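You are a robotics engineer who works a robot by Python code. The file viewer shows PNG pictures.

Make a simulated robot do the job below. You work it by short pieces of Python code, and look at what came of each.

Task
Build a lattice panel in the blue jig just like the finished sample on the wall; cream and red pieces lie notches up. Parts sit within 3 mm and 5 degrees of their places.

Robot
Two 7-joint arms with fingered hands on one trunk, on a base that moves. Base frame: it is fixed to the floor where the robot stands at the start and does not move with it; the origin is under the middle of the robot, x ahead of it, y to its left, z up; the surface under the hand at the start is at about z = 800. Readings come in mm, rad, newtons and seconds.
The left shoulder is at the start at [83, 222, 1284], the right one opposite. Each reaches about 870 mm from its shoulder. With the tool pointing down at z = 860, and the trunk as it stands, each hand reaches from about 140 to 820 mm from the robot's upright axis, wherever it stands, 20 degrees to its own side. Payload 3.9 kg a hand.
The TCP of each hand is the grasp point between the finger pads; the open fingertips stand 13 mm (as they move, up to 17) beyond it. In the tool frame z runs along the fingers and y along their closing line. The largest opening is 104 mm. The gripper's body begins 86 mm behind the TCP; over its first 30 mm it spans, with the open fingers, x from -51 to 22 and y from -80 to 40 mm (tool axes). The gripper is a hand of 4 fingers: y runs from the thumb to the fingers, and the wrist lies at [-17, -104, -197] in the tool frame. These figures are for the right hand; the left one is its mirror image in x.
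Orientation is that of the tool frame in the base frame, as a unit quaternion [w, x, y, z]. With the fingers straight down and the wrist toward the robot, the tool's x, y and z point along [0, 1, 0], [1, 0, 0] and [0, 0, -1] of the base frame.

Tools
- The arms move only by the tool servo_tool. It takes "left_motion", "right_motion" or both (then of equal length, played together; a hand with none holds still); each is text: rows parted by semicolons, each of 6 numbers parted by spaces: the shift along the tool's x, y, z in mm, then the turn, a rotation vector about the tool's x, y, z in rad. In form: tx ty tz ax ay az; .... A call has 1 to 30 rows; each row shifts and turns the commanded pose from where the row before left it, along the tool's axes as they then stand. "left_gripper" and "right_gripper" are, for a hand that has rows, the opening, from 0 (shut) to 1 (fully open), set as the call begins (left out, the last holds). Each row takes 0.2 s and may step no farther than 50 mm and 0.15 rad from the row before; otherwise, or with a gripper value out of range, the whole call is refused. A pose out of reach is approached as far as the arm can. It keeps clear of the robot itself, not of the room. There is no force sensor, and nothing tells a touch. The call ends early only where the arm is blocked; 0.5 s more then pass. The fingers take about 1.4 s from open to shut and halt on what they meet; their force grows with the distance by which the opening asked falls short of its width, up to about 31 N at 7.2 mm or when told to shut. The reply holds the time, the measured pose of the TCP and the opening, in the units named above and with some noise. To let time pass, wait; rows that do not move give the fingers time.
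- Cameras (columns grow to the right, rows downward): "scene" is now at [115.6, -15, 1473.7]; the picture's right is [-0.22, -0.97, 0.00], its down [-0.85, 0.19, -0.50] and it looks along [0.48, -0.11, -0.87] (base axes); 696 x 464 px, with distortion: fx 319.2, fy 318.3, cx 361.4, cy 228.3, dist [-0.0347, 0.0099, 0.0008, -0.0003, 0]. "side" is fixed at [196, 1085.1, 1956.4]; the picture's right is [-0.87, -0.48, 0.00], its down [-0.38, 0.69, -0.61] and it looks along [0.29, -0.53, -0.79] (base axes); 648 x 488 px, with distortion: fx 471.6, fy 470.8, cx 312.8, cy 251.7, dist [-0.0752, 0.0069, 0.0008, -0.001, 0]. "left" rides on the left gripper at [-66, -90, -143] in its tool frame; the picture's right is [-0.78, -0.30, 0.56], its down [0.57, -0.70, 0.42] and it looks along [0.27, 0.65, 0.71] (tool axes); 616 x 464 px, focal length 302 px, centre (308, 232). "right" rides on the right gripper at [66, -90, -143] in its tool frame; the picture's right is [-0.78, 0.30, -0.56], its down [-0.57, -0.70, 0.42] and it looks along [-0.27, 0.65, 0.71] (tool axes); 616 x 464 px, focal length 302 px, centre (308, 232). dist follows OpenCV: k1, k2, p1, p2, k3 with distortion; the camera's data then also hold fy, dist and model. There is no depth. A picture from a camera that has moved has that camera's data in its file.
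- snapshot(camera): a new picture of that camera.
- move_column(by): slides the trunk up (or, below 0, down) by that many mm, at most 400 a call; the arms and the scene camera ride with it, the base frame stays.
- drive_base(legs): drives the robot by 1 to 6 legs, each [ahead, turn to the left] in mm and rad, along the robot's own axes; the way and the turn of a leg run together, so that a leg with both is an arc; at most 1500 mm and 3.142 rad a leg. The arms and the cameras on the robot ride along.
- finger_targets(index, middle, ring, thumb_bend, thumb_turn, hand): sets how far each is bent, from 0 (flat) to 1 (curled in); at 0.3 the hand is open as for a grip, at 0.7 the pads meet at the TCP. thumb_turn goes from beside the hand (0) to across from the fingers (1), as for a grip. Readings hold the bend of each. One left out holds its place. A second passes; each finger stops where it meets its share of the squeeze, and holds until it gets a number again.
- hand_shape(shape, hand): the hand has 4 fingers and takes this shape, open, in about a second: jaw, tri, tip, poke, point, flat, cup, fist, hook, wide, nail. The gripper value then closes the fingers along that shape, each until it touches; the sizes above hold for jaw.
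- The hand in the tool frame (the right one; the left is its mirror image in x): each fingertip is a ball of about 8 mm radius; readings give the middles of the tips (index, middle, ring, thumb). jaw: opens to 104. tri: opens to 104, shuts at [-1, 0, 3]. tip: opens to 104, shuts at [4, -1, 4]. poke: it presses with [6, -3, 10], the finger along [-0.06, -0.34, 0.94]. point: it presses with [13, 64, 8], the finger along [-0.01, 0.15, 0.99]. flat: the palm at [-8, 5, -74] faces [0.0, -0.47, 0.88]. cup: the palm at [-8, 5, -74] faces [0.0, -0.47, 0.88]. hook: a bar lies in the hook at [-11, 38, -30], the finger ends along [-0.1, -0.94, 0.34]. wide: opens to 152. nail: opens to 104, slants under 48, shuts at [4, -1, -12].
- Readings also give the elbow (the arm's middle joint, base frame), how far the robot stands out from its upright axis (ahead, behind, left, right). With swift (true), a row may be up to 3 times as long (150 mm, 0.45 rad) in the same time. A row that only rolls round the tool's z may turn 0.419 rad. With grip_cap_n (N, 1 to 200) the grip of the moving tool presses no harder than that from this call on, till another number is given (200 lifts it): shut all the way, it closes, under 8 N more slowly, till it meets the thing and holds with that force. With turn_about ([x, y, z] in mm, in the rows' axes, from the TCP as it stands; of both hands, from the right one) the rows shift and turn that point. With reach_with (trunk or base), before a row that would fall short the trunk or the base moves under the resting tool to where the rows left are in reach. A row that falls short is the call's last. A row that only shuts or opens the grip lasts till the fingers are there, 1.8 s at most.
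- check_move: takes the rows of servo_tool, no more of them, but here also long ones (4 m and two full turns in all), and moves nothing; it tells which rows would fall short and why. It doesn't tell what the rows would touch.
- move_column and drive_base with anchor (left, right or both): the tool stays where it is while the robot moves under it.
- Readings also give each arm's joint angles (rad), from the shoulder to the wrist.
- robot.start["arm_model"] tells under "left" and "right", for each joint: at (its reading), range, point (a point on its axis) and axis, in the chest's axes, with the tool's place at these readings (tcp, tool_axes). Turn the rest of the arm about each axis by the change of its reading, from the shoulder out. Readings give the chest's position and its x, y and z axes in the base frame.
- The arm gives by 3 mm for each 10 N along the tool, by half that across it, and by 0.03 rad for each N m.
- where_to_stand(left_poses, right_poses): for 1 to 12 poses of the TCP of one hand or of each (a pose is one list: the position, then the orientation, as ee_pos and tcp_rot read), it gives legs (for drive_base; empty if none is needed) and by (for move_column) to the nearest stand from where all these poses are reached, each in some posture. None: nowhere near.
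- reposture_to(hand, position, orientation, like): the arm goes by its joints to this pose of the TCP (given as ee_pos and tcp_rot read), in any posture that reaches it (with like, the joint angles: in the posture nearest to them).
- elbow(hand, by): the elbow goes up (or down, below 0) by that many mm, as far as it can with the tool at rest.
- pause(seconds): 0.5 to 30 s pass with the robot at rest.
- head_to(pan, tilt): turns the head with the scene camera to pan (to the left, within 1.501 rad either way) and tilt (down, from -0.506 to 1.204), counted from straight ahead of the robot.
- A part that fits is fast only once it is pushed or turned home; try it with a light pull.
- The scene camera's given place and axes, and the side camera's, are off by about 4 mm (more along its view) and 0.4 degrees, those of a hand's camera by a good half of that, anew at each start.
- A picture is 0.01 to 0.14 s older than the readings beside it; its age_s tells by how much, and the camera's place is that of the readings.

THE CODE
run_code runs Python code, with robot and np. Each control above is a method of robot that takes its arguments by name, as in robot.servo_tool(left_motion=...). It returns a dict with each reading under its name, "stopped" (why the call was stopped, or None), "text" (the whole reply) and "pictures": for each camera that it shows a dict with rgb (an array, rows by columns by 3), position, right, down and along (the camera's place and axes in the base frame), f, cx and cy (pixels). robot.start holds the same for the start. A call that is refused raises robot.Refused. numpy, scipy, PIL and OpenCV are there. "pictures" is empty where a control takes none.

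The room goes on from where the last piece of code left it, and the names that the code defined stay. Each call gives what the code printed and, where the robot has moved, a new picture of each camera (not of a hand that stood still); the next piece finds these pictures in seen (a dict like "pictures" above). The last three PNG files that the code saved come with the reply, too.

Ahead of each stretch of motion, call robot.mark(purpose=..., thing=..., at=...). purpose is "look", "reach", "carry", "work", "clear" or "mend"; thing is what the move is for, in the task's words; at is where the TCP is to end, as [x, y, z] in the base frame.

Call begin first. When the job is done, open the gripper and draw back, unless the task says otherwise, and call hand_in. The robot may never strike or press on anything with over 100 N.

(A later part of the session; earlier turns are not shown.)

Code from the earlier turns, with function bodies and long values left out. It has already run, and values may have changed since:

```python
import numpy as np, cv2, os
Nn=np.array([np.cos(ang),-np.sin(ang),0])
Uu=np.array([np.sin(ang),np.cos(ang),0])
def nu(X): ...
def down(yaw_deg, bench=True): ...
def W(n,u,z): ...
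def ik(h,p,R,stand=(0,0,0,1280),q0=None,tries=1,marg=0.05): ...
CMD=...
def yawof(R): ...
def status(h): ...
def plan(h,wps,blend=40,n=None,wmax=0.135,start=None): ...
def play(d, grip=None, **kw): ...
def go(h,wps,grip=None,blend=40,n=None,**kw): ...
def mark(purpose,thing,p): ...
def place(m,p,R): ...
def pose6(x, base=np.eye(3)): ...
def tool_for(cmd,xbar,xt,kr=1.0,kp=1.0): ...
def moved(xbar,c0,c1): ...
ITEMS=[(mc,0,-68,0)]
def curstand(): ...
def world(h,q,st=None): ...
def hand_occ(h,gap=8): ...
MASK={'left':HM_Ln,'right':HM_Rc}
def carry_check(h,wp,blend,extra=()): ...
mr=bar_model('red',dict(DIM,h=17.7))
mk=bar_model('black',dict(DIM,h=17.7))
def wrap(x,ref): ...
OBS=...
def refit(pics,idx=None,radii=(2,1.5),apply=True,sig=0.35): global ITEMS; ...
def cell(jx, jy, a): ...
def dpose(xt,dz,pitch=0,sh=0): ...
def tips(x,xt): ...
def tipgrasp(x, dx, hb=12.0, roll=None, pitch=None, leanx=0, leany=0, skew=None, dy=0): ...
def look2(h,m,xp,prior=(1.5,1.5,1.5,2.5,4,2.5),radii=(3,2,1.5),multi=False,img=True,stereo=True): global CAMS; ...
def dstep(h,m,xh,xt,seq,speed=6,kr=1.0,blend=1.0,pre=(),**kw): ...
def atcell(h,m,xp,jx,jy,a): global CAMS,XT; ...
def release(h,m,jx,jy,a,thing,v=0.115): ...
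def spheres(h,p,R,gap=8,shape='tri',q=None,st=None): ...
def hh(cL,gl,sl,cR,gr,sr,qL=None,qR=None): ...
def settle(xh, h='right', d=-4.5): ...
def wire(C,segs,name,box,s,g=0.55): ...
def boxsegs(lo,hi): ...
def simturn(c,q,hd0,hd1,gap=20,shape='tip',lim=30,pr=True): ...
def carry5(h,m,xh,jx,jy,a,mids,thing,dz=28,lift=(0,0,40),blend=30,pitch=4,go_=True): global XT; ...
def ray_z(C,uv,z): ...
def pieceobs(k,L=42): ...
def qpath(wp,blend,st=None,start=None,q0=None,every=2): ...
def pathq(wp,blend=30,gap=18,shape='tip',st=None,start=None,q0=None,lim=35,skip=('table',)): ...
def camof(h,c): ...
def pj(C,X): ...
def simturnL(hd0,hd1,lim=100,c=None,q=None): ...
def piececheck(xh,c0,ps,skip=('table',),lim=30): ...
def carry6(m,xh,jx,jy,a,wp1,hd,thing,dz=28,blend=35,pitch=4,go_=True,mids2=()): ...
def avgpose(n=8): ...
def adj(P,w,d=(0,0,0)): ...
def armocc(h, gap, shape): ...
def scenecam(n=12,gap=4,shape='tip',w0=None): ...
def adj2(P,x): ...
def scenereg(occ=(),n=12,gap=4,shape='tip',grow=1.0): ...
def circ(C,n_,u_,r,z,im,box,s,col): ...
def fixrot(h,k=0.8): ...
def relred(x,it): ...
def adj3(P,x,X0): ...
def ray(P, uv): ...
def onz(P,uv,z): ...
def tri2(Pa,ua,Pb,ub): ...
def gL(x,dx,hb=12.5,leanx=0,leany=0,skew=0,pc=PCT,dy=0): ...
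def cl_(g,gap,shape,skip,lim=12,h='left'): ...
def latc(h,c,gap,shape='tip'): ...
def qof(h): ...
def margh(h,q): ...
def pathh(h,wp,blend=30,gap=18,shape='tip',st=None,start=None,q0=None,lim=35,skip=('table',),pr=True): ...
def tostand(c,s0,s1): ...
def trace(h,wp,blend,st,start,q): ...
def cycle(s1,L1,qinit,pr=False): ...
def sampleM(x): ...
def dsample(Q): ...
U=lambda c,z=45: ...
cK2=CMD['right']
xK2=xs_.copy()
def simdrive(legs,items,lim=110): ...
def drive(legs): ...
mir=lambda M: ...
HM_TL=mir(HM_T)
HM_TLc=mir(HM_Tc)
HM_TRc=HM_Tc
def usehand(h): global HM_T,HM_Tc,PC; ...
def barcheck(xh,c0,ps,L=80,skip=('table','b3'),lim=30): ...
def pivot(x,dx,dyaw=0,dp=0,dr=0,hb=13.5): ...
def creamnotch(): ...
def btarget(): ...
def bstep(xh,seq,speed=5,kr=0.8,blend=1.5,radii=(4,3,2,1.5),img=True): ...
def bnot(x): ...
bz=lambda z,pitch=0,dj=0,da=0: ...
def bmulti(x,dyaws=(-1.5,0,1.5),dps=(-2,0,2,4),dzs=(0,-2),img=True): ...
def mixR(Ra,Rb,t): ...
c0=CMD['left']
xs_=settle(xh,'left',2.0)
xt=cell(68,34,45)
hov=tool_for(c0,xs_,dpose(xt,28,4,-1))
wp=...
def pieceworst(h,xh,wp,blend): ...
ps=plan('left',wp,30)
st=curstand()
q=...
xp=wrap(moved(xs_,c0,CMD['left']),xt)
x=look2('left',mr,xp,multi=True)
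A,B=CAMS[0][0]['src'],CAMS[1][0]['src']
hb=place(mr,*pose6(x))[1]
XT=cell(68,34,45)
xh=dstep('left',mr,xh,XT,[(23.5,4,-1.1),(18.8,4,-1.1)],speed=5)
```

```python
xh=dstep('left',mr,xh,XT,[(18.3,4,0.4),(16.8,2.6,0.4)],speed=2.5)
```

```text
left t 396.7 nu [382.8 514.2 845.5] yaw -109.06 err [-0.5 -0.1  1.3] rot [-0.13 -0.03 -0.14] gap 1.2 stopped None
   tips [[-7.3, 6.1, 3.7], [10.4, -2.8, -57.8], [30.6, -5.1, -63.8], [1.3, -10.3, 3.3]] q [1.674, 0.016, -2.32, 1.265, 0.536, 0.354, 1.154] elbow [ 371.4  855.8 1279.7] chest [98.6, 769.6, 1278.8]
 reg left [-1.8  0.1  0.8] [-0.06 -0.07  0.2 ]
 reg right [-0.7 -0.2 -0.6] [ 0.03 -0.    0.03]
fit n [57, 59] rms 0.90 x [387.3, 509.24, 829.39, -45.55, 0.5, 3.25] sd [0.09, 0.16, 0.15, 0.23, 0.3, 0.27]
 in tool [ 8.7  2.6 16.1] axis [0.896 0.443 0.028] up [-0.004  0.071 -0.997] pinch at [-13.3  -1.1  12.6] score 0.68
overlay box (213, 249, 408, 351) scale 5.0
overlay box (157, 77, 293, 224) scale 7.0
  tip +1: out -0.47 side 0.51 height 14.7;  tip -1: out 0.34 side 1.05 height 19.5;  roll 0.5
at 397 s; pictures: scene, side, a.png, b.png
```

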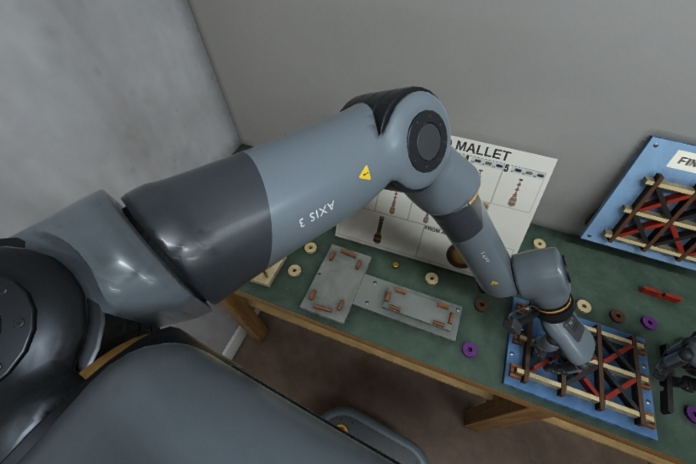

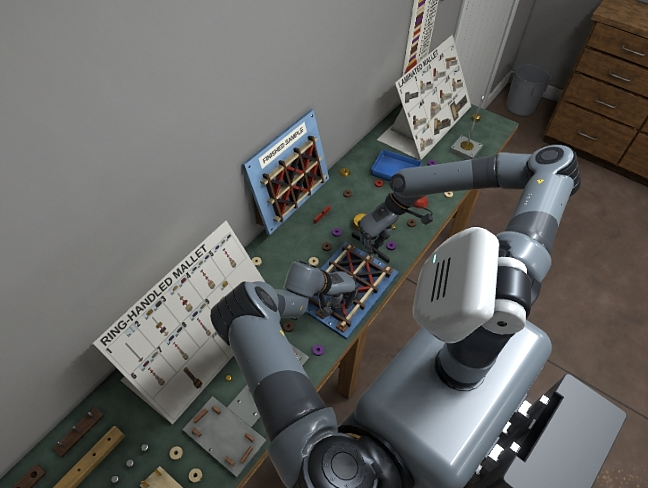

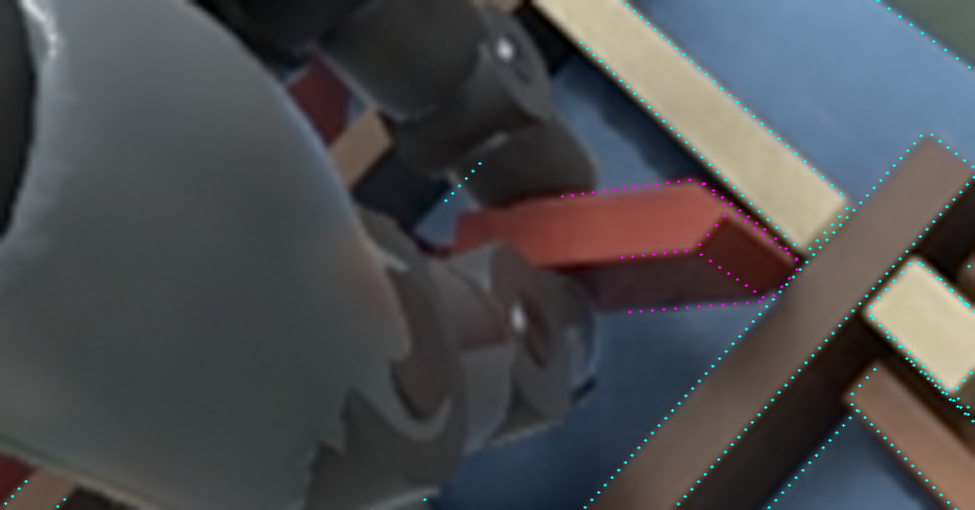

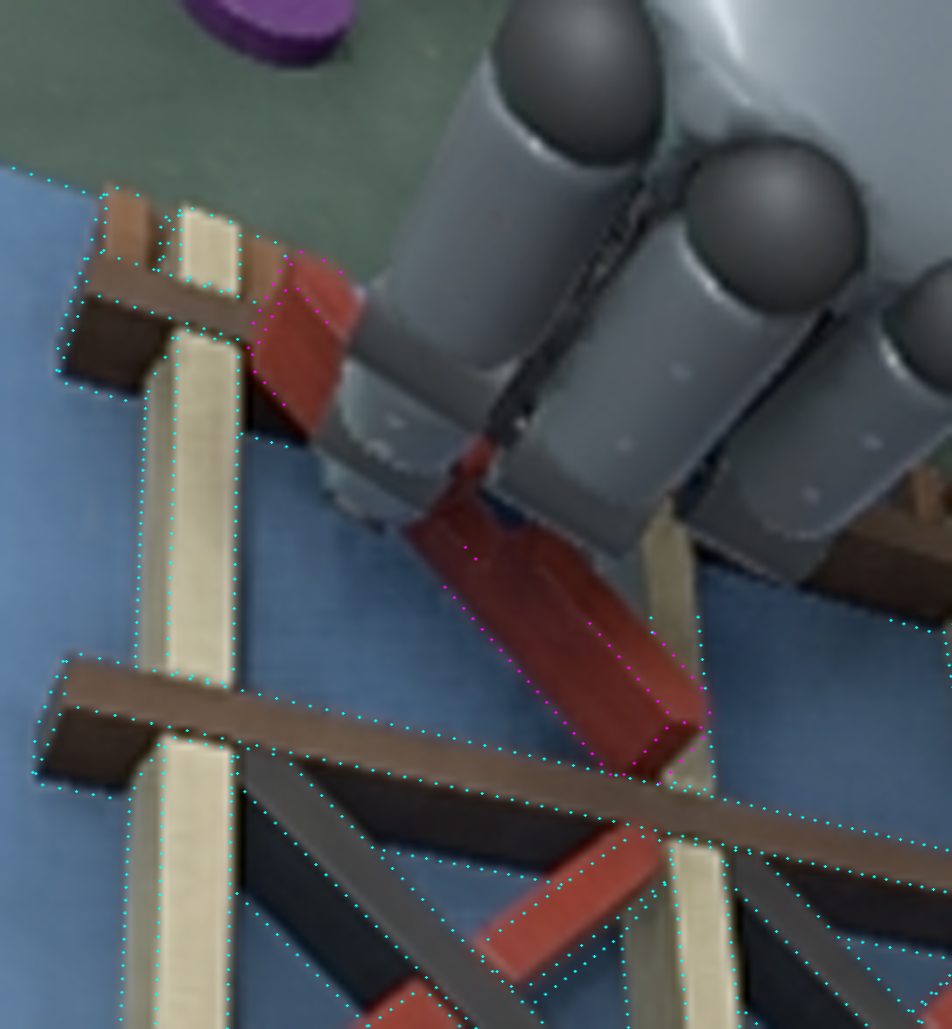

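```python
def dside(xt,s):
    x=np.array(xt,float); a=np.radians(x[3]); x[0]-=s*np.sin(a); x[1]+=s*np.cos(a); return x
xh=dstep('left',mr,xh,dside(XT,0.15),[(16.8,2.8,0.3),(14.5,0.5,0.3),(13,0,0.1)],speed=2); tips(xh,XT)
```

```text
left t 397.9 nu [380.6 513.7 840.3] yaw -108.77 err [-2.  -0.4  0.5] rot [-0.18 -0.01 -0.1 ] gap 1.2 stopped None
   tips [[-7.3, 6.1, 3.7], [10.4, -2.8, -57.8], [30.6, -5.1, -63.8], [1.3, -10.3, 3.3]] q [1.604, 0.07, -2.251, 1.306, 0.504, 0.267, 1.068] elbow [ 376.5  874.2 1264.1] chest [98.6, 769.4, 1278.8]
 reg left [-1.6 -0.   0.5] [-0.02 -0.04  0.11]
 reg right [-0.3 -0.7 -0.4] [ 0.05 -0.01  0.05]
fit n [48, 52] rms 0.83 x [386.69, 508.33, 824.88, -44.63, -0.42, 1.09] sd [0.11, 0.18, 0.18, 0.26, 0.32, 0.32]
 in tool [ 7.9  1.9 15.9] axis [0.899 0.435 0.048] up [ 0.018  0.074 -0.997] pinch at [-12.5  -1.4  12.1] score 0.69
overlay box (214, 249, 408, 353) scale 5.0
overlay box (154, 81, 291, 226) scale 7.0
  tip +1: out -0.20 side -0.04 height 11.8;  tip -1: out 0.18 side -0.85 height 13.4;  roll -0.4
  tip +1: out -0.20 side 0.11 height 11.8;  tip -1: out 0.18 side -0.70 height 13.4;  roll -0.4
at 398 s; pictures: scene, left, side, a.png, b.png
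```

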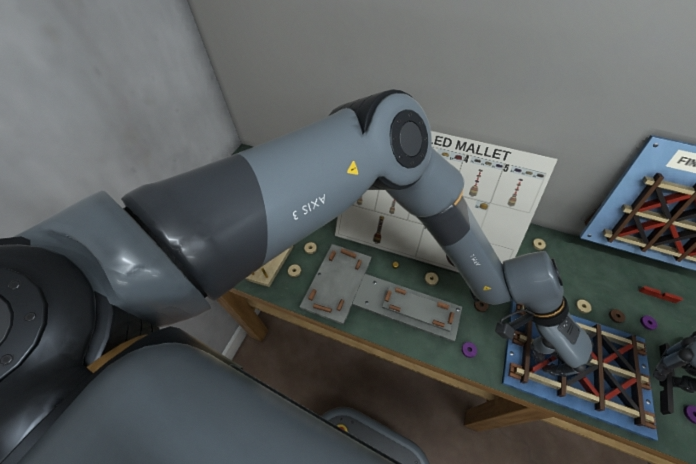

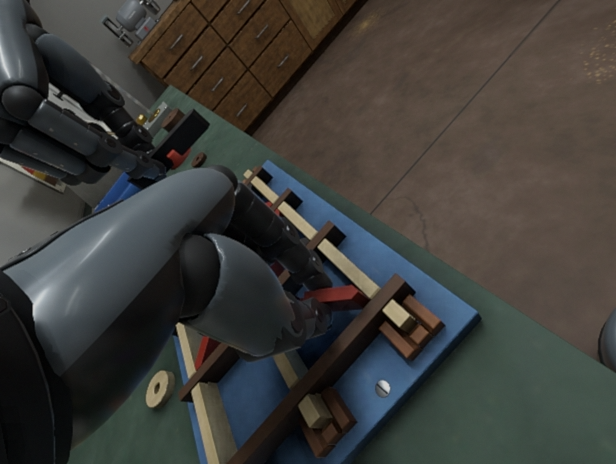

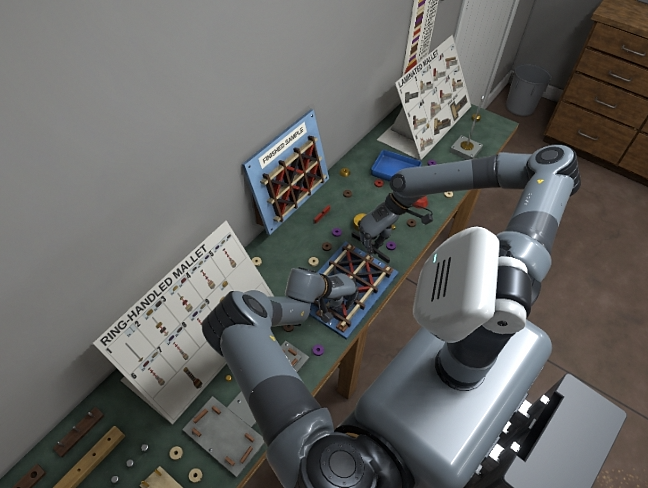

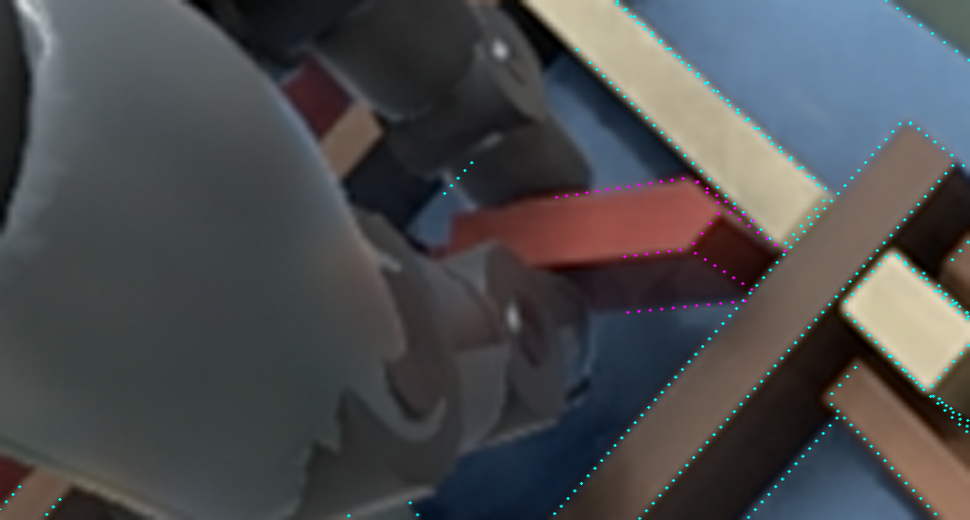

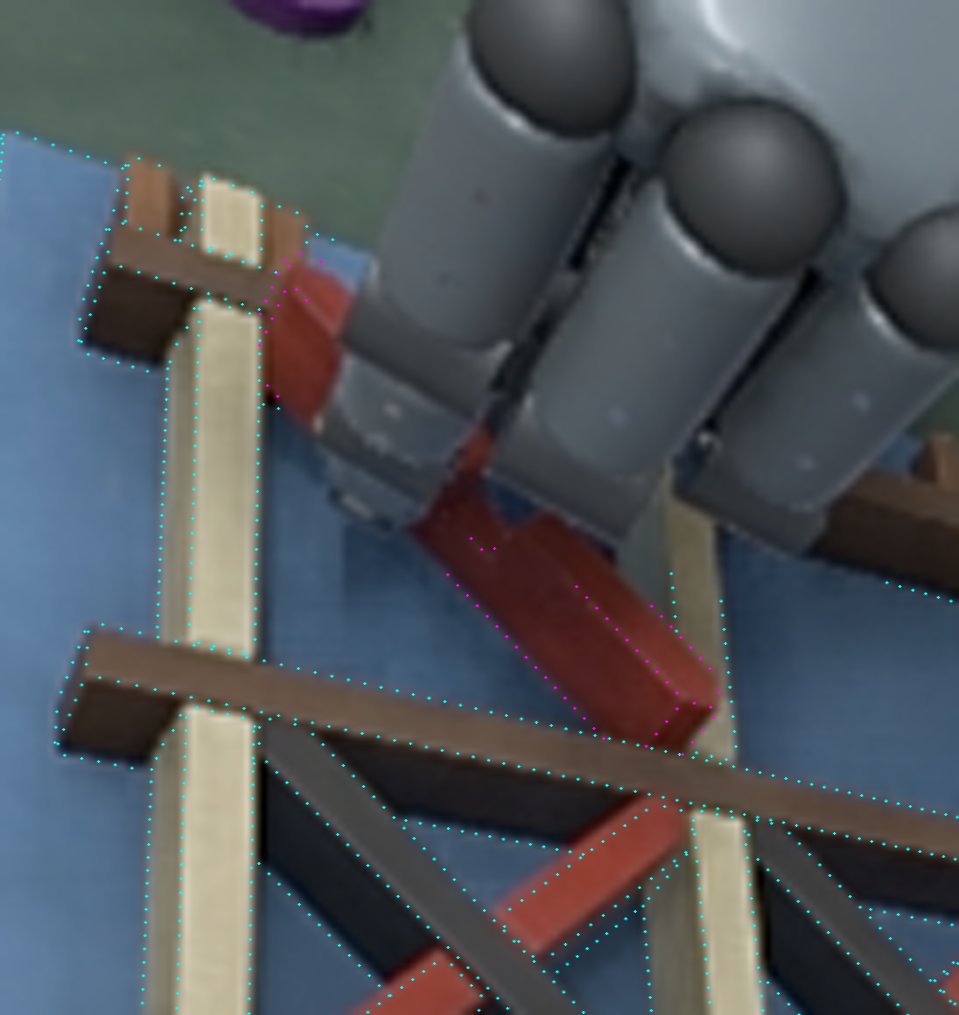

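```python
c=tool_for(CMD['left'],xh,dpose(XT,10.5,0.3,0),0.5)
print([(g,latc('left',(c[0]+W(-1.5,-0.4,0.7),c[1]),g)) for g in (1.2,9,11,13)])
go('left',[(c[0],c[1],2)],blend=1)
x=release('left',mr,68,34,45,'red piece',v=0.11)
```

```text
[(1.2, {'index': 7.4, 'middle': 32.3, 'thumb': 6.5}), (9, {'index': 6.4, 'middle': 32.3, 'thumb': 3.8}), (11, {'index': 6.1, 'middle': 32.3, 'thumb': 2.9}), (13, {'index': 5.9, 'middle': 32.3, 'thumb': 2.0})]
left t 398.7 nu [382.  513.8 838.3] yaw -109.16 err [-0.8 -0.6  0.7] rot [-0.06  0.01  0.12] gap 1.2 stopped None
   tips [[-7.3, 6.1, 3.7], [10.4, -2.8, -57.8], [30.6, -5.1, -63.8], [1.3, -10.3, 3.3]] q [1.593, 0.073, -2.246, 1.304, 0.496, 0.26, 1.052] elbow [ 376.4  876.1 1261.9] chest [98.8, 769.8, 1278.8]
left t 400.2 nu [381.9 513.6 838.3] yaw -109.27 err [-0.9 -0.8  0.7] rot [-0.06  0.01  0.01] gap 10.8 stopped None
   tips [[-7.7, 12.1, 4.2], [11.1, -3.2, -47.1], [30.1, -7.9, -54.8], [-0.1, -14.9, 3.2]] q [1.593, 0.072, -2.246, 1.304, 0.496, 0.26, 1.052] elbow [ 377.4  874.3 1262.7] chest [98.6, 769.5, 1278.8]
 reg left [-1.8  0.1  0.2] [-0.03 -0.03  0.15]
 reg right [-0.3 -0.6 -0.3] [ 0.05 -0.02  0.05]
fit n [28, 38] rms 0.70 x [387.36, 509.13, 812.3, -44.58, 1.32, -0.83] sd [0.16, 0.23, 0.21, 0.36, 0.63, 0.46]
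 in tool [ 7.8  0.4 26.1] axis [0.903 0.428 0.026] up [-0.013  0.088 -0.996] pinch at [-11.9  -1.4  22.7] score 0.79
overlay box (224, 255, 417, 358) scale 5.0
overlay box (151, 91, 286, 231) scale 7.0
  tip +1: out -0.30 side 1.18 height 0.6;  tip -1: out 0.28 side 0.31 height -0.6;  roll 1.3
at 400 s; pictures: scene, left, side, a.png, b.png
```

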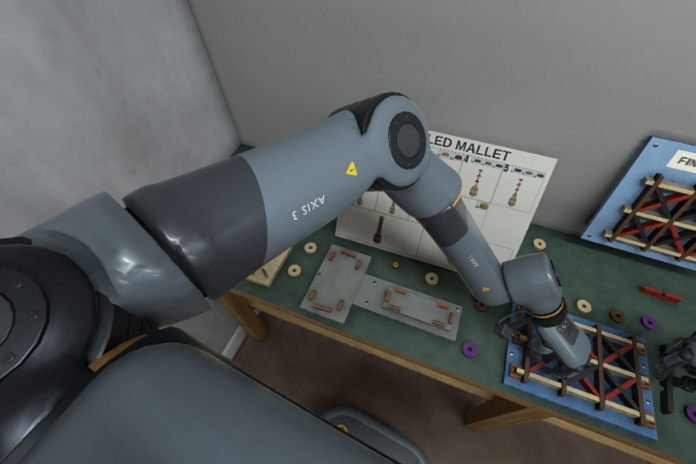

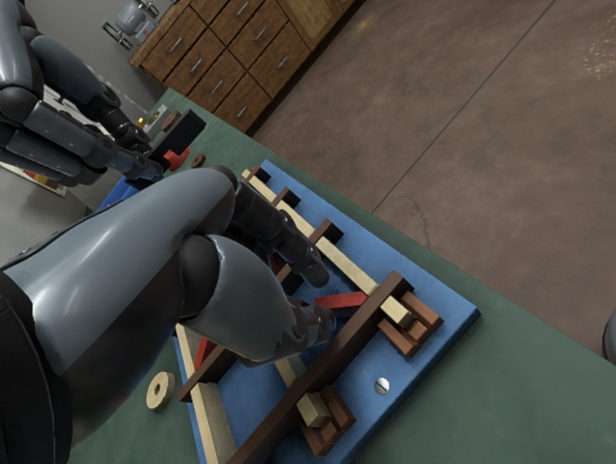

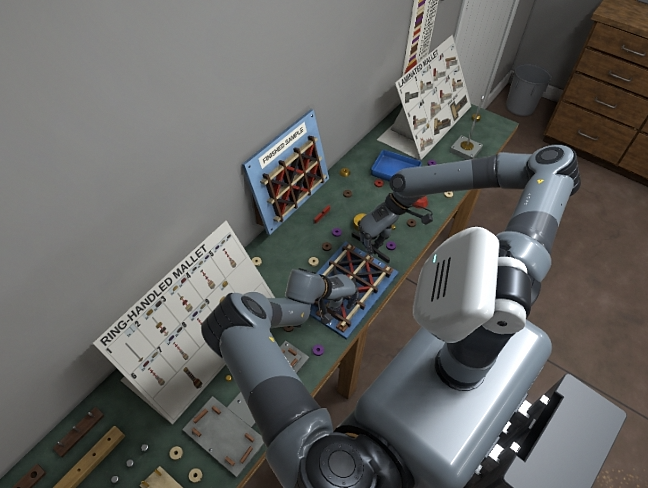

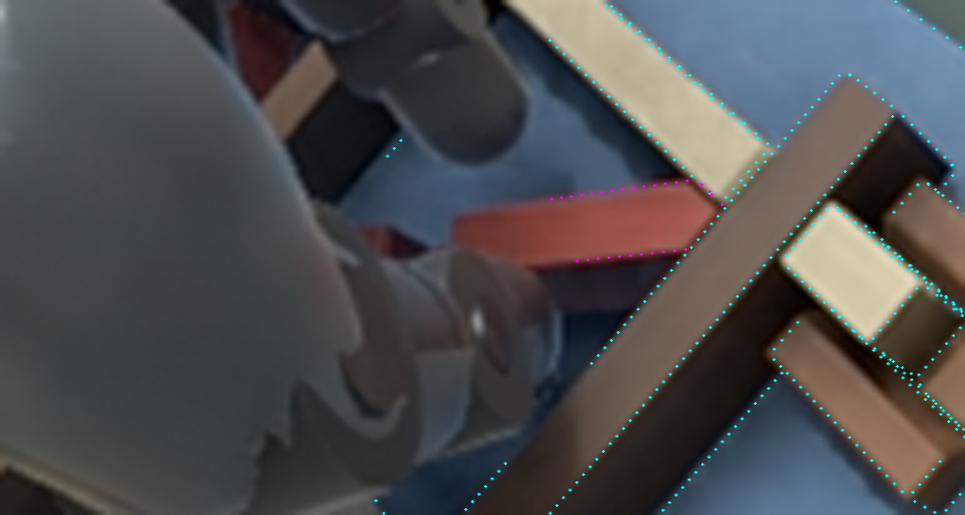

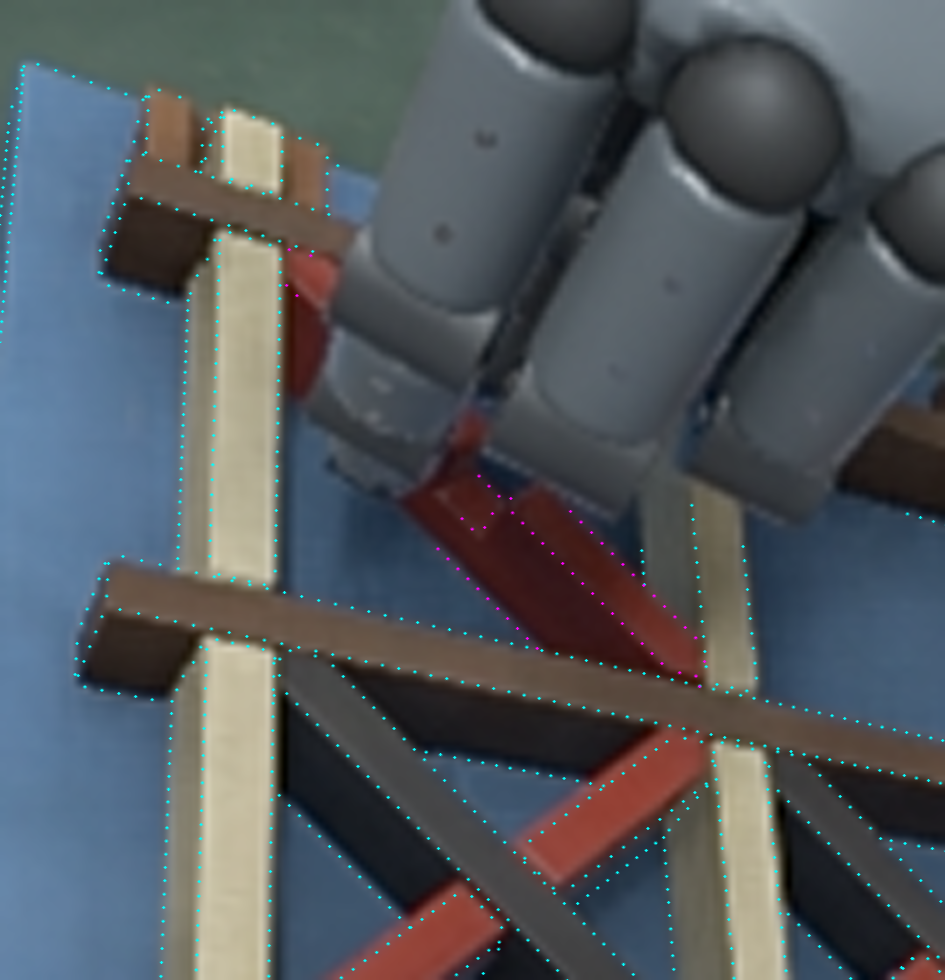

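```python
ITEMS.append((mr,68.3,34.2,45.2)); print(len(ITEMS))
usehand('right')
xk=moved(xK2,cK2,CMD['right']); print(xk)
xt=cell(68,34,135); print(xt)
st=curstand()
for da in (0,-180,180):
    x_=xt.copy(); x_[3]+=da
    if abs(x_[3])>270: continue
    c=tool_for(CMD['right'],wrap(xk,x_),dpose(x_,10,0,0)); e,q=ik('right',c[0],c[1],st,q0=qof('right')); print(da,nu(c[0]),round(yawof(c[1])),e,np.round(q,2),margh('right',q).min(),latc('right',c,2),latc('right',c,11),cl_(c,3,'tip',('table',),lim=50,h='right'))
```

```text
16
[382.49034063 353.30865424 899.09519058 175.83882328   3.69194444
   0.5447885 ]
cell 68 34 diag 85.01 vs nominal [-0.29  0.19 -0.03]
[386.94959834 508.60992071 812.3        224.60409444   0.
   0.        ]
0 [401.8 519.  837.9] 107 0.265953792502307 [ 0.69  1.16 -1.11  1.75  1.98 -1.11 -1.53] 0.7637575212695569 {'index': 4.0, 'middle': 28.7, 'thumb': 1.2} {'index': 2.1, 'middle': 28.7, 'thumb': -0.7} {}
-180 [372.1 498.2 837.9] -73 0.29167482341272954 [-0.16  0.45 -0.36  2.15  2.79  1.79 -1.62] 0.06968674219528914 {'index': 4.3, 'middle': 28.7, 'thumb': 1.5} {'index': 2.3, 'middle': 28.7, 'thumb': -0.4} {}
at 400 s; pictures: none, as the robot has not moved
```

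```python
cK=tool_for(CMD['right'],wrap(xk,xt),dpose(xt,10,0,0))
xtF=cell(68,-34,135); cKF=(cK[0]+W(68,0,0),cK[1])
xtR=cell(68,-34,45); cRF=tipgrasp(dpose(xtR,10),-12,13,leanx=-12); print(nu(cRF[0]),yawof(cRF[1]))
print(MASK['left'].__class__, np.shape(HM_TL))
import cv2
def inmask(uv,mask):
    return any(cv2.pointPolygonTest(np.array(m,np.float32),(float(uv[0]),float(uv[1])),True)>-12 for m in mask)
for n_ in (330,370,400):
  for u_ in (640,680):
    for z_ in (890,920):
      for yw in (-60,-80,-100):
        c=(W(n_,u_,z_),down(yw)); C=camof('left',c)
        P=[W(387+a,508+b,825) for a,b in((-30,-30),(30,-30),(30,30),(-30,30),(98,30),(98,-30))]
        uv=np.array([pj(C,X) for X in P]); 
        ok=[(not inmask(p,HM_TL)) and 10<p[0]<606 and 10<p[1]<454 for p in uv]
        if sum(ok)>=5: print(n_,u_,z_,yw,sum(ok),uv.mean(0).round(),'dist %.0f'%np.linalg.norm(C['position']-W(420,508,825)),'elev %.0f'%np.degrees(np.arcsin((C['position'][2]-825)/np.linalg.norm(C['position']-W(420,508,825)))),hh(c,11,'tip',cK,3,'tip'),hh(c,11,'tip',cRF,3,'tip'),cl_(c,11,'tip',('table',),lim=50))
```

```text
cell 68 -34 diag 85.07 vs nominal [-0.22  0.34  0.39]
cell 68 -34 diag 84.99 vs nominal [-0.27  0.13 -0.19]
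[465.5 495.9 838.5] 18.949330318106085
<class 'list'> (1, 18, 2)
370 680 890 -60 5 [330. 153.] dist 337 elev 38 (83.6, 'index', 'middle') (112.5, 'index', 'cam') {}
370 680 920 -60 5 [343. 169.] dist 356 elev 42 (90.1, 'index', 'middle') (114.7, 'index', 'cam') {}
400 640 890 -60 5 [353. 177.] dist 299 elev 44 (39.4, 'index', 'middle') (89.8, 'index', 'cam') {}
400 640 920 -60 5 [366. 193.] dist 321 elev 48 (47.6, 'index', 'middle') (92.4, 'index', 'cam') {}
400 680 890 -60 6 [356. 145.] dist 324 elev 40 (78.3, 'index', 'ring') (123.9, 'index', 'cam') {}
400 680 920 -60 6 [368. 162.] dist 344 elev 44 (84.7, 'index', 'ring') (125.9, 'index', 'cam') {}
at 400 s; pictures: none, as the robot has not moved
```

```python
def visfrac(cL,cR,m,x):
    C=camof('left',cL); Q,r,N=spheres('right',*cR,3,'tip'); X=Q[:,:1]*Nn+Q[:,1:2]*Uu+Q[:,2:]*np.array([0,0,1.])
    p,R=pose6(x); out=''
    for s in np.linspace(-40,40,9):
        P=p+R@[s,0,18]; d=C['position']-P; L=np.linalg.norm(d); d/=L; t=np.clip((X-P)@d,0,L); dist=np.linalg.norm(X-P-t[:,None]*d,axis=1)-r
        uv=pj(C,P); out+='#' if (dist.min()>0 and not inmask(uv,HM_TL) and 10<uv[0]<606 and 10<uv[1]<454) else '.'
    return out
for n_,u_,z_,yw in [(400,680,890,-60),(400,660,900,-60),(370,660,900,-50),(340,650,900,-40),(300,640,900,-30),(280,620,900,-20),(260,600,900,-10),(330,660,920,-30),(400,680,900,-45)]:
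    c=(W(n_,u_,z_),down(yw)); C=camof('left',c)
    print((n_,u_,z_,yw),nu(C['position']).round(),visfrac(c,cK,mk,dpose(xt,10)),visfrac(c,cRF,mr,dpose(xtR,10)),visfrac(c,cKF,mk,dpose(xtF,10)),pj(C,W(387,508,825)).round(),pj(C,W(455,508,825)).round(),hh(c,11,'tip',cK,3,'tip'),hh(c,11,'tip',cRF,3,'tip'),hh(c,11,'tip',cKF,3,'tip'),round(ik('left',*c,st,q0=qof('left'))[0],1))
```

```text
(400, 680, 890, -60) [ 298.  725. 1033.] ##..##### ######### ##..##### [382. 135.] [322. 155.] (78.3, 'index', 'ring') (123.9, 'index', 'cam') (98.6, 'index', 'index') 0.3
(400, 660, 900, -60) [ 298.  705. 1043.] ##..##### ######### ....##### [385. 158.] [325. 175.] (60.9, 'index', 'middle') (106.5, 'index', 'cam') (82.6, 'index', 'index') 0.3
(370, 660, 900, -50) [ 262.  686. 1043.] ##..##### ######### .#.###### [382. 158.] [324. 167.] (66.4, 'index', 'middle') (96.8, 'index', 'cam') (97.3, 'index', 'index') 0.1
(340, 650, 900, -40) [ 229.  657. 1043.] #..###### ######### #..###### [377. 162.] [323. 161.] (69.7, 'index', 'index') (82.2, 'index', 'cam') (109.2, 'index', 'index') 0.1
(300, 640, 900, -30) [ 189.  628. 1043.] #..###### ######### #..###### [364. 159.] [319. 150.] (81.7, 'index', 'index') (73.5, 'index', 'cam') (134.3, 'index', 'index') 0.0
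(280, 620, 900, -20) [ 173.  589. 1043.] ...###### ######### ...###### [363. 162.] [324. 144.] (82.7, 'index', 'index') (60.9, 'index', 'cam') (141.9, 'index', 'index') 0.0
(260, 600, 900, -10) [ 160.  551. 1043.] ...###### ..####### ...###### [362. 161.] [330. 136.] (89.6, 'index', 'index') (53.4, 'index', 'cam') (153.1, 'index', 'index') 0.1
(330, 660, 920, -30) [ 219.  648. 1063.] #..###### ######### #..###### [407. 159.] [355. 150.] (88.0, 'index', 'index') (96.6, 'index', 'cam') (125.7, 'index', 'index') 0.0
(400, 680, 900, -45) [ 290.  697. 1043.] ##..##### ######### ##..##### [434. 134.] [366. 142.] (80.4, 'index', 'ring') (130.0, 'index', 'cam') (99.7, 'index', 'index') 0.1
at 400 s; pictures: none, as the robot has not moved
```

```python
cL0=CMD['left']; PK=(W(380,665,897),down(-55))
print(visfrac(PK,cK,mk,dpose(xt,10)),visfrac(PK,cRF,mr,dpose(xtR,10)),visfrac(PK,cKF,mk,dpose(xtF,10)),hh(PK,11,'tip',cK,3,'tip'))
wpL=[(cL0[0]+[0,0,36],cL0[1],15),(W(380,570,890),mixR(cL0[1],PK[1],0.3),40),(PK[0],PK[1],40)]
pathh('left',wpL,blend=20,gap=11,lim=50); print(carry_check('left',wpL,20))
c0=CMD['right']; xk=wrap(moved(xK2,cK2,c0),xt); hov=tool_for(c0,xk,dpose(xt,28,4,-1))
wpR=[(hov[0]+W(0,-25,24),hov[1],35),(hov[0]+[0,0,12],hov[1],25),(hov[0],hov[1],15)]
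pathh('right',wpR,blend=15,gap=3,lim=50); pieceworst('right',xk,wpR,15); print(carry_check('right',wpR,15,[(hov[0]-[0,0,22],hov[1])]))
pL=plan('left',wpL,20); pR=plan('right',wpR,15); print(len(pL),len(pR))
pR2=[c0]*4+pR; n=max(len(pL),len(pR2)); 
for i in range(n): print(i,hh(pL[min(i,len(pL)-1)],11,'tip',pR2[min(i,len(pR2)-1)],3,'tip'))
```

```text
##..##### ######### .#..##### (67.9, 'index', 'middle')
   10 rows q [ 1.33  0.73 -1.94  2.14  0.25 -0.79  1.49] marg 0.32 dq 0.18 e 0.3 |q6|min 0.03 elbow [ 382. 1069. 1249.] {}
10 every row is in reach
True
   10 rows q [ 0.68  1.23 -1.09  1.81  2.04 -1.07 -1.58] marg 0.56 dq 0.07 e 0.3 |q6|min 0.71 elbow [ 163.  286. 1212.] {}
 piece {}
10 every row is in reach
True
10 10
0 (84.2, 'ring', 'index')
1 (80.8, 'ring', 'index')
2 (93.6, 'ring', 'index')
3 (120.8, 'ring', 'index')
4 (132.8, 'middle', 'index')
5 (132.8, 'middle', 'index')
6 (132.1, 'index', 'index')
7 (130.6, 'index', 'index')
8 (130.2, 'index', 'middle')
9 (118.6, 'index', 'middle')
10 (98.7, 'index', 'middle')
11 (76.9, 'index', 'middle')
12 (65.7, 'index', 'middle')
13 (67.0, 'index', 'middle')
at 400 s; pictures: scene, side
```

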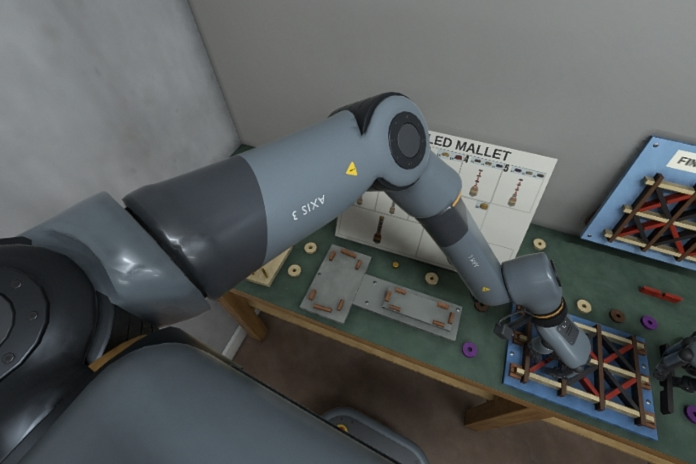

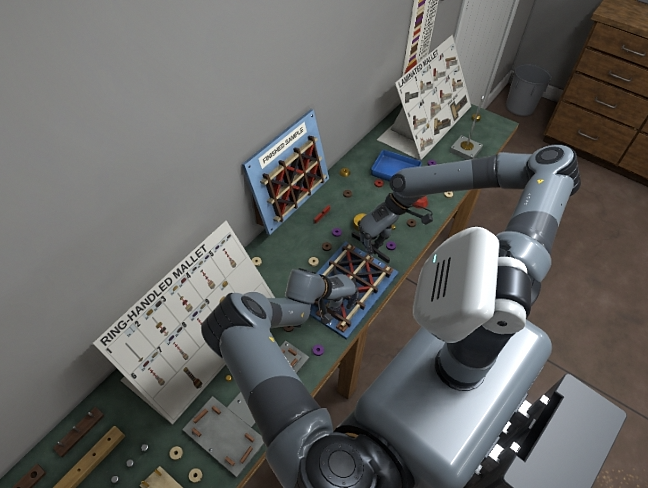

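```python
mark('clear','red piece',PK[0])
play({'left':pL[:4]})
mark('carry','black piece',hov[0]-[0,0,22])
play({'left':pL[4:],'right':pR}); status('left'); status('right')
MASK['left']=HM_TLc+HM_TL; MASK['right']=HM_TRc
xh=atcell('right',mk,wrap(moved(xk,c0,CMD['right']),xt),68,34,135); relred(xh,ITEMS[15])
```

```text
left t 404.5 nu [379.3 665.5 897. ] yaw -55.22 err [-0.7  0.5  0. ] rot [-0.14  0.08 -0.22] gap 10.8 stopped None
   tips [[-7.7, 12.1, 4.2], [11.7, -3.8, -46.1], [30.9, -7.2, -53.7], [-0.1, -14.9, 3.2]] q [1.312, 0.735, -1.936, 2.142, 0.244, -0.796, 1.477] elbow [ 378.  1074.1 1244.5] chest [98.7, 769.4, 1278.7]
right t 404.5 nu [402.6 518.8 857.3] yaw 106.84 err [ 0.9 -0.1  0.2] rot [ 0.07  0.03 -0.13] gap 0.9 stopped None
   tips [[6.8, 7.3, 3.5], [-10.6, -3.0, -56.7], [-30.0, -5.0, -64.1], [0.2, -8.9, 3.4]] q [0.677, 1.23, -1.084, 1.812, 2.039, -1.07, -1.58] elbow [ 160.8  285.8 1213.2] chest [98.7, 769.4, 1278.7]
 reg right [-0.5 -0.3 -0.5] [ 0.06 -0.02  0.05]
 reg left [-1.   0.6  0.4] [-0.07  0.    0.12]
   [  0.75 149.26] [386.32 507.77 842.89 222.53  -1.     3.87]
   [  0.75 149.13] [386.44 507.81 843.01 222.39  -0.99   4.17]
   [  0.74 148.75] [386.37 507.78 842.92 222.47  -0.98   3.97]
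fit n [110, 75] rms 0.71 x [386.48, 507.8, 843.08, 222.33, -0.99, 4.3] sd [0.08, 0.07, 0.09, 0.13, 0.18, 0.22]
 in tool [17.6 -7.1 12.6] axis [ 0.901 -0.433  0.02 ] up [ 0.04   0.037 -0.998] pinch at [-15.1   1.3   9. ] score 0.75
 reg right [-0.5 -0.3 -0.5] [ 0.06 -0.02  0.05]
 reg left [-1.   0.6  0.4] [-0.07  0.    0.12]
0 [ -0.25 -68.29   0.08]
1 [ 0.02 -0.7   0.13]
2 [-0.33 68.19 -0.05]
3 [33.38 -0.18 90.13]
4 [-34.49   0.01  89.95]
8 [-101.63    0.54   89.98]
14 [102.17  -0.02  90.19]
15 [68.32 33.31 45.66]
cell 68 34 diag 85.96 vs nominal [ 0.16 -0.31  0.14]
 reg right [ 0.5 -1.   0.5] [0.02 0.22 0.12]
 reg left [-1.   0.7  0.9] [-0.04  0.    0.12]
fit n [112, 74] rms 0.67 x [386.73, 507.4, 842.81, 222.37, -0.88, 4.0] sd [0.08, 0.07, 0.09, 0.12, 0.18, 0.2]
 in tool [18.4 -6.6 13.9] axis [ 0.901 -0.434  0.015] up [ 0.036  0.041 -0.998] pinch at [-15.6   2.1  10.3] score 0.77
overlay box (157, 227, 370, 337) scale 5.0
overlay box (290, 66, 440, 210) scale 7.0
  tip +1: out 0.83 side -1.71 height 27.6;  tip -1: out -1.11 side 1.77 height 33.4;  roll -0.9
  red centre in black frame: along 0.36 side 0.30; angle 87.1
at 404 s; pictures: scene, right, left, side, a.png, b.png
```

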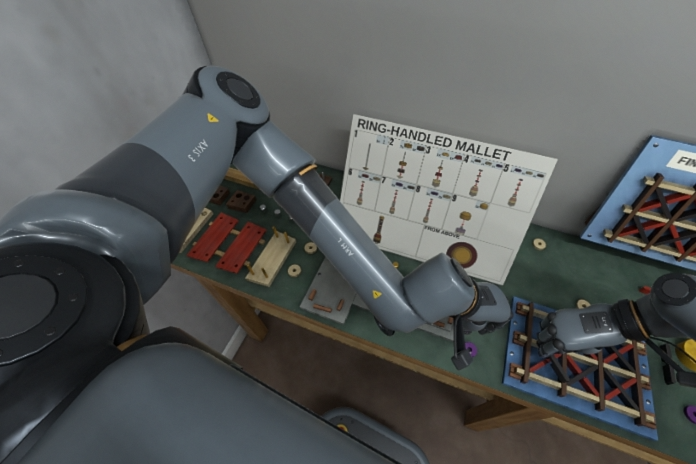

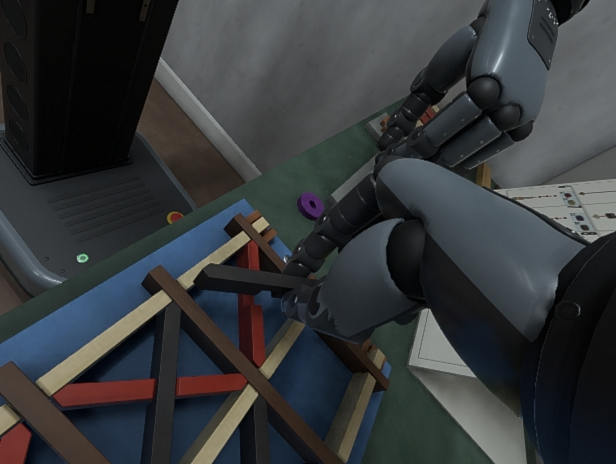

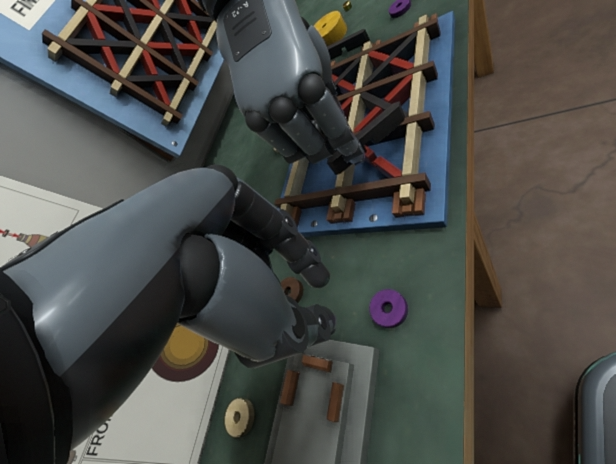

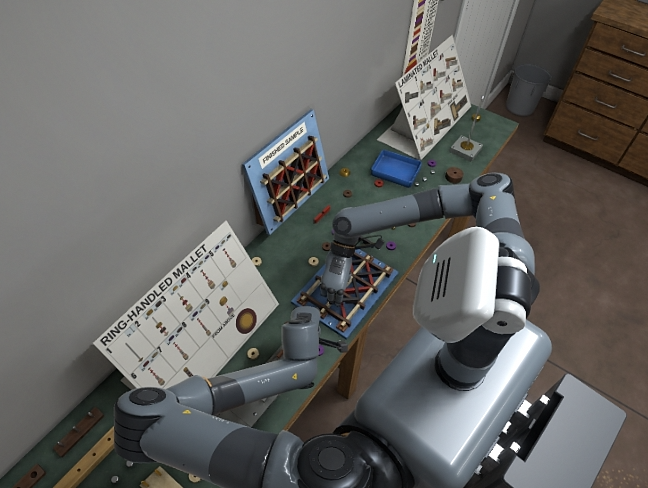

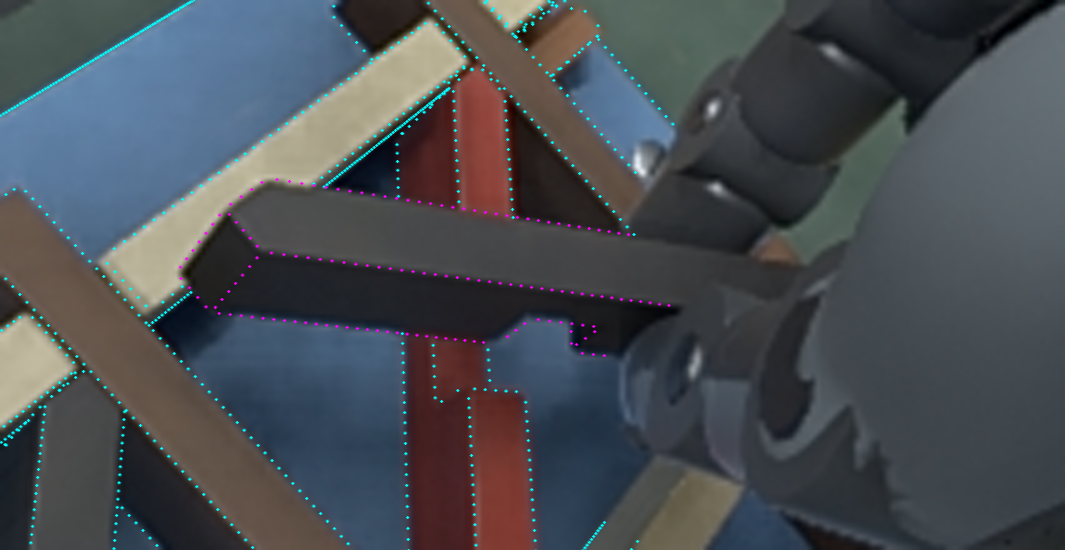

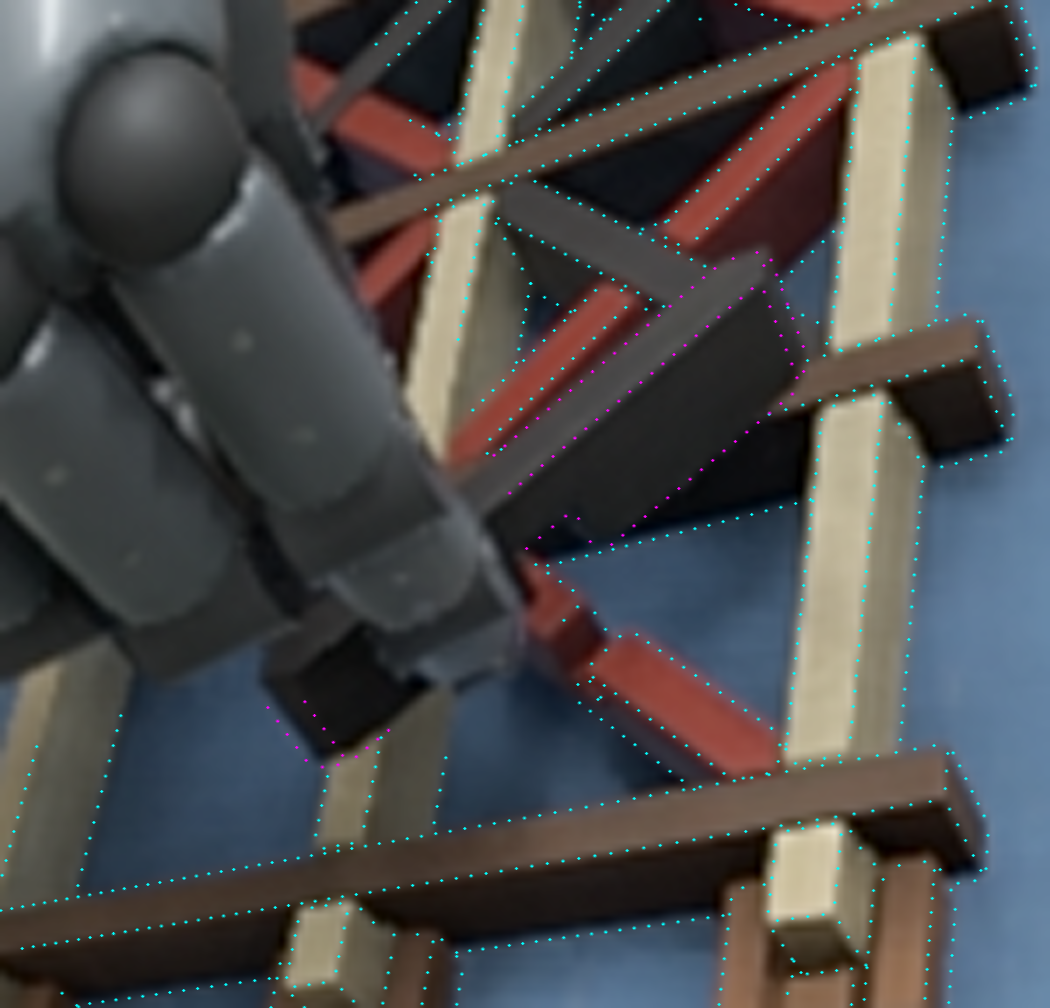

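```python
for z in (15,12,10,8,7,6):
    c=tool_for(CMD['right'],xh,dpose(XT,z,0,0)); cc=(c[0]+W(0.9,-0.1,0.2)+W(0,-0.6,0),c[1]); print(z,latc('right',cc,1),latc('right',cc,10.5),latc('right',cc,13))
print(XT, [(i,np.round(t[1:],2)) for i,t in enumerate(ITEMS)])
```

```text
15 {'index': 5.9, 'middle': 31.1, 'thumb': 4.1} {'index': 2.8, 'middle': 31.1, 'thumb': 2.5} {'index': 1.9, 'middle': 31.1, 'thumb': 2.1}
12 {'index': 4.8, 'middle': 28.1, 'thumb': 2.6} {'index': 1.3, 'middle': 28.1, 'thumb': 0.8} {'index': 0.2, 'middle': 28.1, 'thumb': 0.3}
10 {'index': 4.3, 'middle': 26.1, 'thumb': 2.0} {'index': 0.7, 'middle': 26.1, 'thumb': 0.1} {'index': -0.5, 'middle': 26.1, 'thumb': -0.4}
8 {'index': 3.5, 'middle': 24.1, 'thumb': 1.6} {'index': 0.5, 'middle': 24.1, 'thumb': -0.2} {'index': -0.6, 'middle': 24.1, 'thumb': -0.8}
7 {'index': 3.0, 'middle': 23.1, 'thumb': 1.5} {'index': -0.0, 'middle': 23.1, 'thumb': -0.2} {'index': -0.8, 'middle': 23.1, 'thumb': -0.8}
6 {'index': 2.5, 'middle': 22.1, 'thumb': 0.9} {'index': -0.6, 'middle': 22.1, 'thumb': -0.6} {'index': -1.5, 'middle': 22.1, 'thumb': -1.1}
[387.39798938 508.10979766 812.3        224.76513553   0.
   0.        ] [(0, array([ -0.25, -68.29,   0.08])), (1, array([ 0.02, -0.7 ,  0.13])), (2, array([-0.33, 68.19, -0.05])), (3, array([33.38, -0.18, 90.13])), (4, array([-34.49,   0.01,  89.95])), (5, array([ -0.4 ,  34.12, 134.13])), (6, array([  1.01, -33.05, 134.35])), (7, array([  0.35, -34.39,  45.33])), (8, array([-101.63,    0.54,   89.98])), (9, array([ 0. , 34.1, 44.9])), (10, array([-67.7, -33.9,  45.3])), (11, array([-68, -34, 135])), (12, array([-67.9 ,  33.13,  43.67])), (13, array([-68.2,  34.2, 134. ])), (14, array([102.17,  -0.02,  90.19])), (15, array([68.32, 33.31, 45.66]))]
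at 404 s; pictures: none, as the robot has not moved
```

```python
xh=dstep('right',mk,xh,XT,[(23.5,4,-1.1),(18.8,4,-1.1)],speed=5); relred(xh,ITEMS[15])
```

```text
right t 405.4 nu [402.6 520.1 846.6] yaw 109.49 err [ 0.1 -1.   1.2] rot [0.12 0.04 0.16] gap 0.9 stopped None
   tips [[6.8, 7.3, 3.5], [-10.6, -3.0, -56.7], [-30.0, -5.0, -64.1], [0.2, -8.9, 3.4]] q [0.679, 1.196, -1.098, 1.782, 2.009, -1.086, -1.614] elbow [ 165.   289.7 1204.3] chest [98.5, 769.7, 1278.7]
 reg right [ 0.8 -0.9  0.3] [-0.01  0.22  0.07]
 reg left [-1.1  0.8  0.9] [-0.05  0.01  0.12]
fit n [111, 72] rms 0.77 x [388.21, 508.64, 831.23, 224.84, -0.04, 4.51] sd [0.07, 0.08, 0.08, 0.11, 0.18, 0.18]
 in tool [18.2 -6.7 14.1] axis [ 0.902 -0.43   0.021] up [ 0.043  0.041 -0.998] pinch at [-15.5   2.   10.3] score 0.73
overlay box (157, 227, 370, 337) scale 5.0
overlay box (296, 77, 441, 219) scale 7.0
  tip +1: out -1.08 side 0.24 height 15.6;  tip -1: out 0.82 side 0.14 height 22.2;  roll -0.0
  red centre in black frame: along 1.63 side -0.25; angle 89.5
at 405 s; pictures: scene, right, side, a.png, b.png
```

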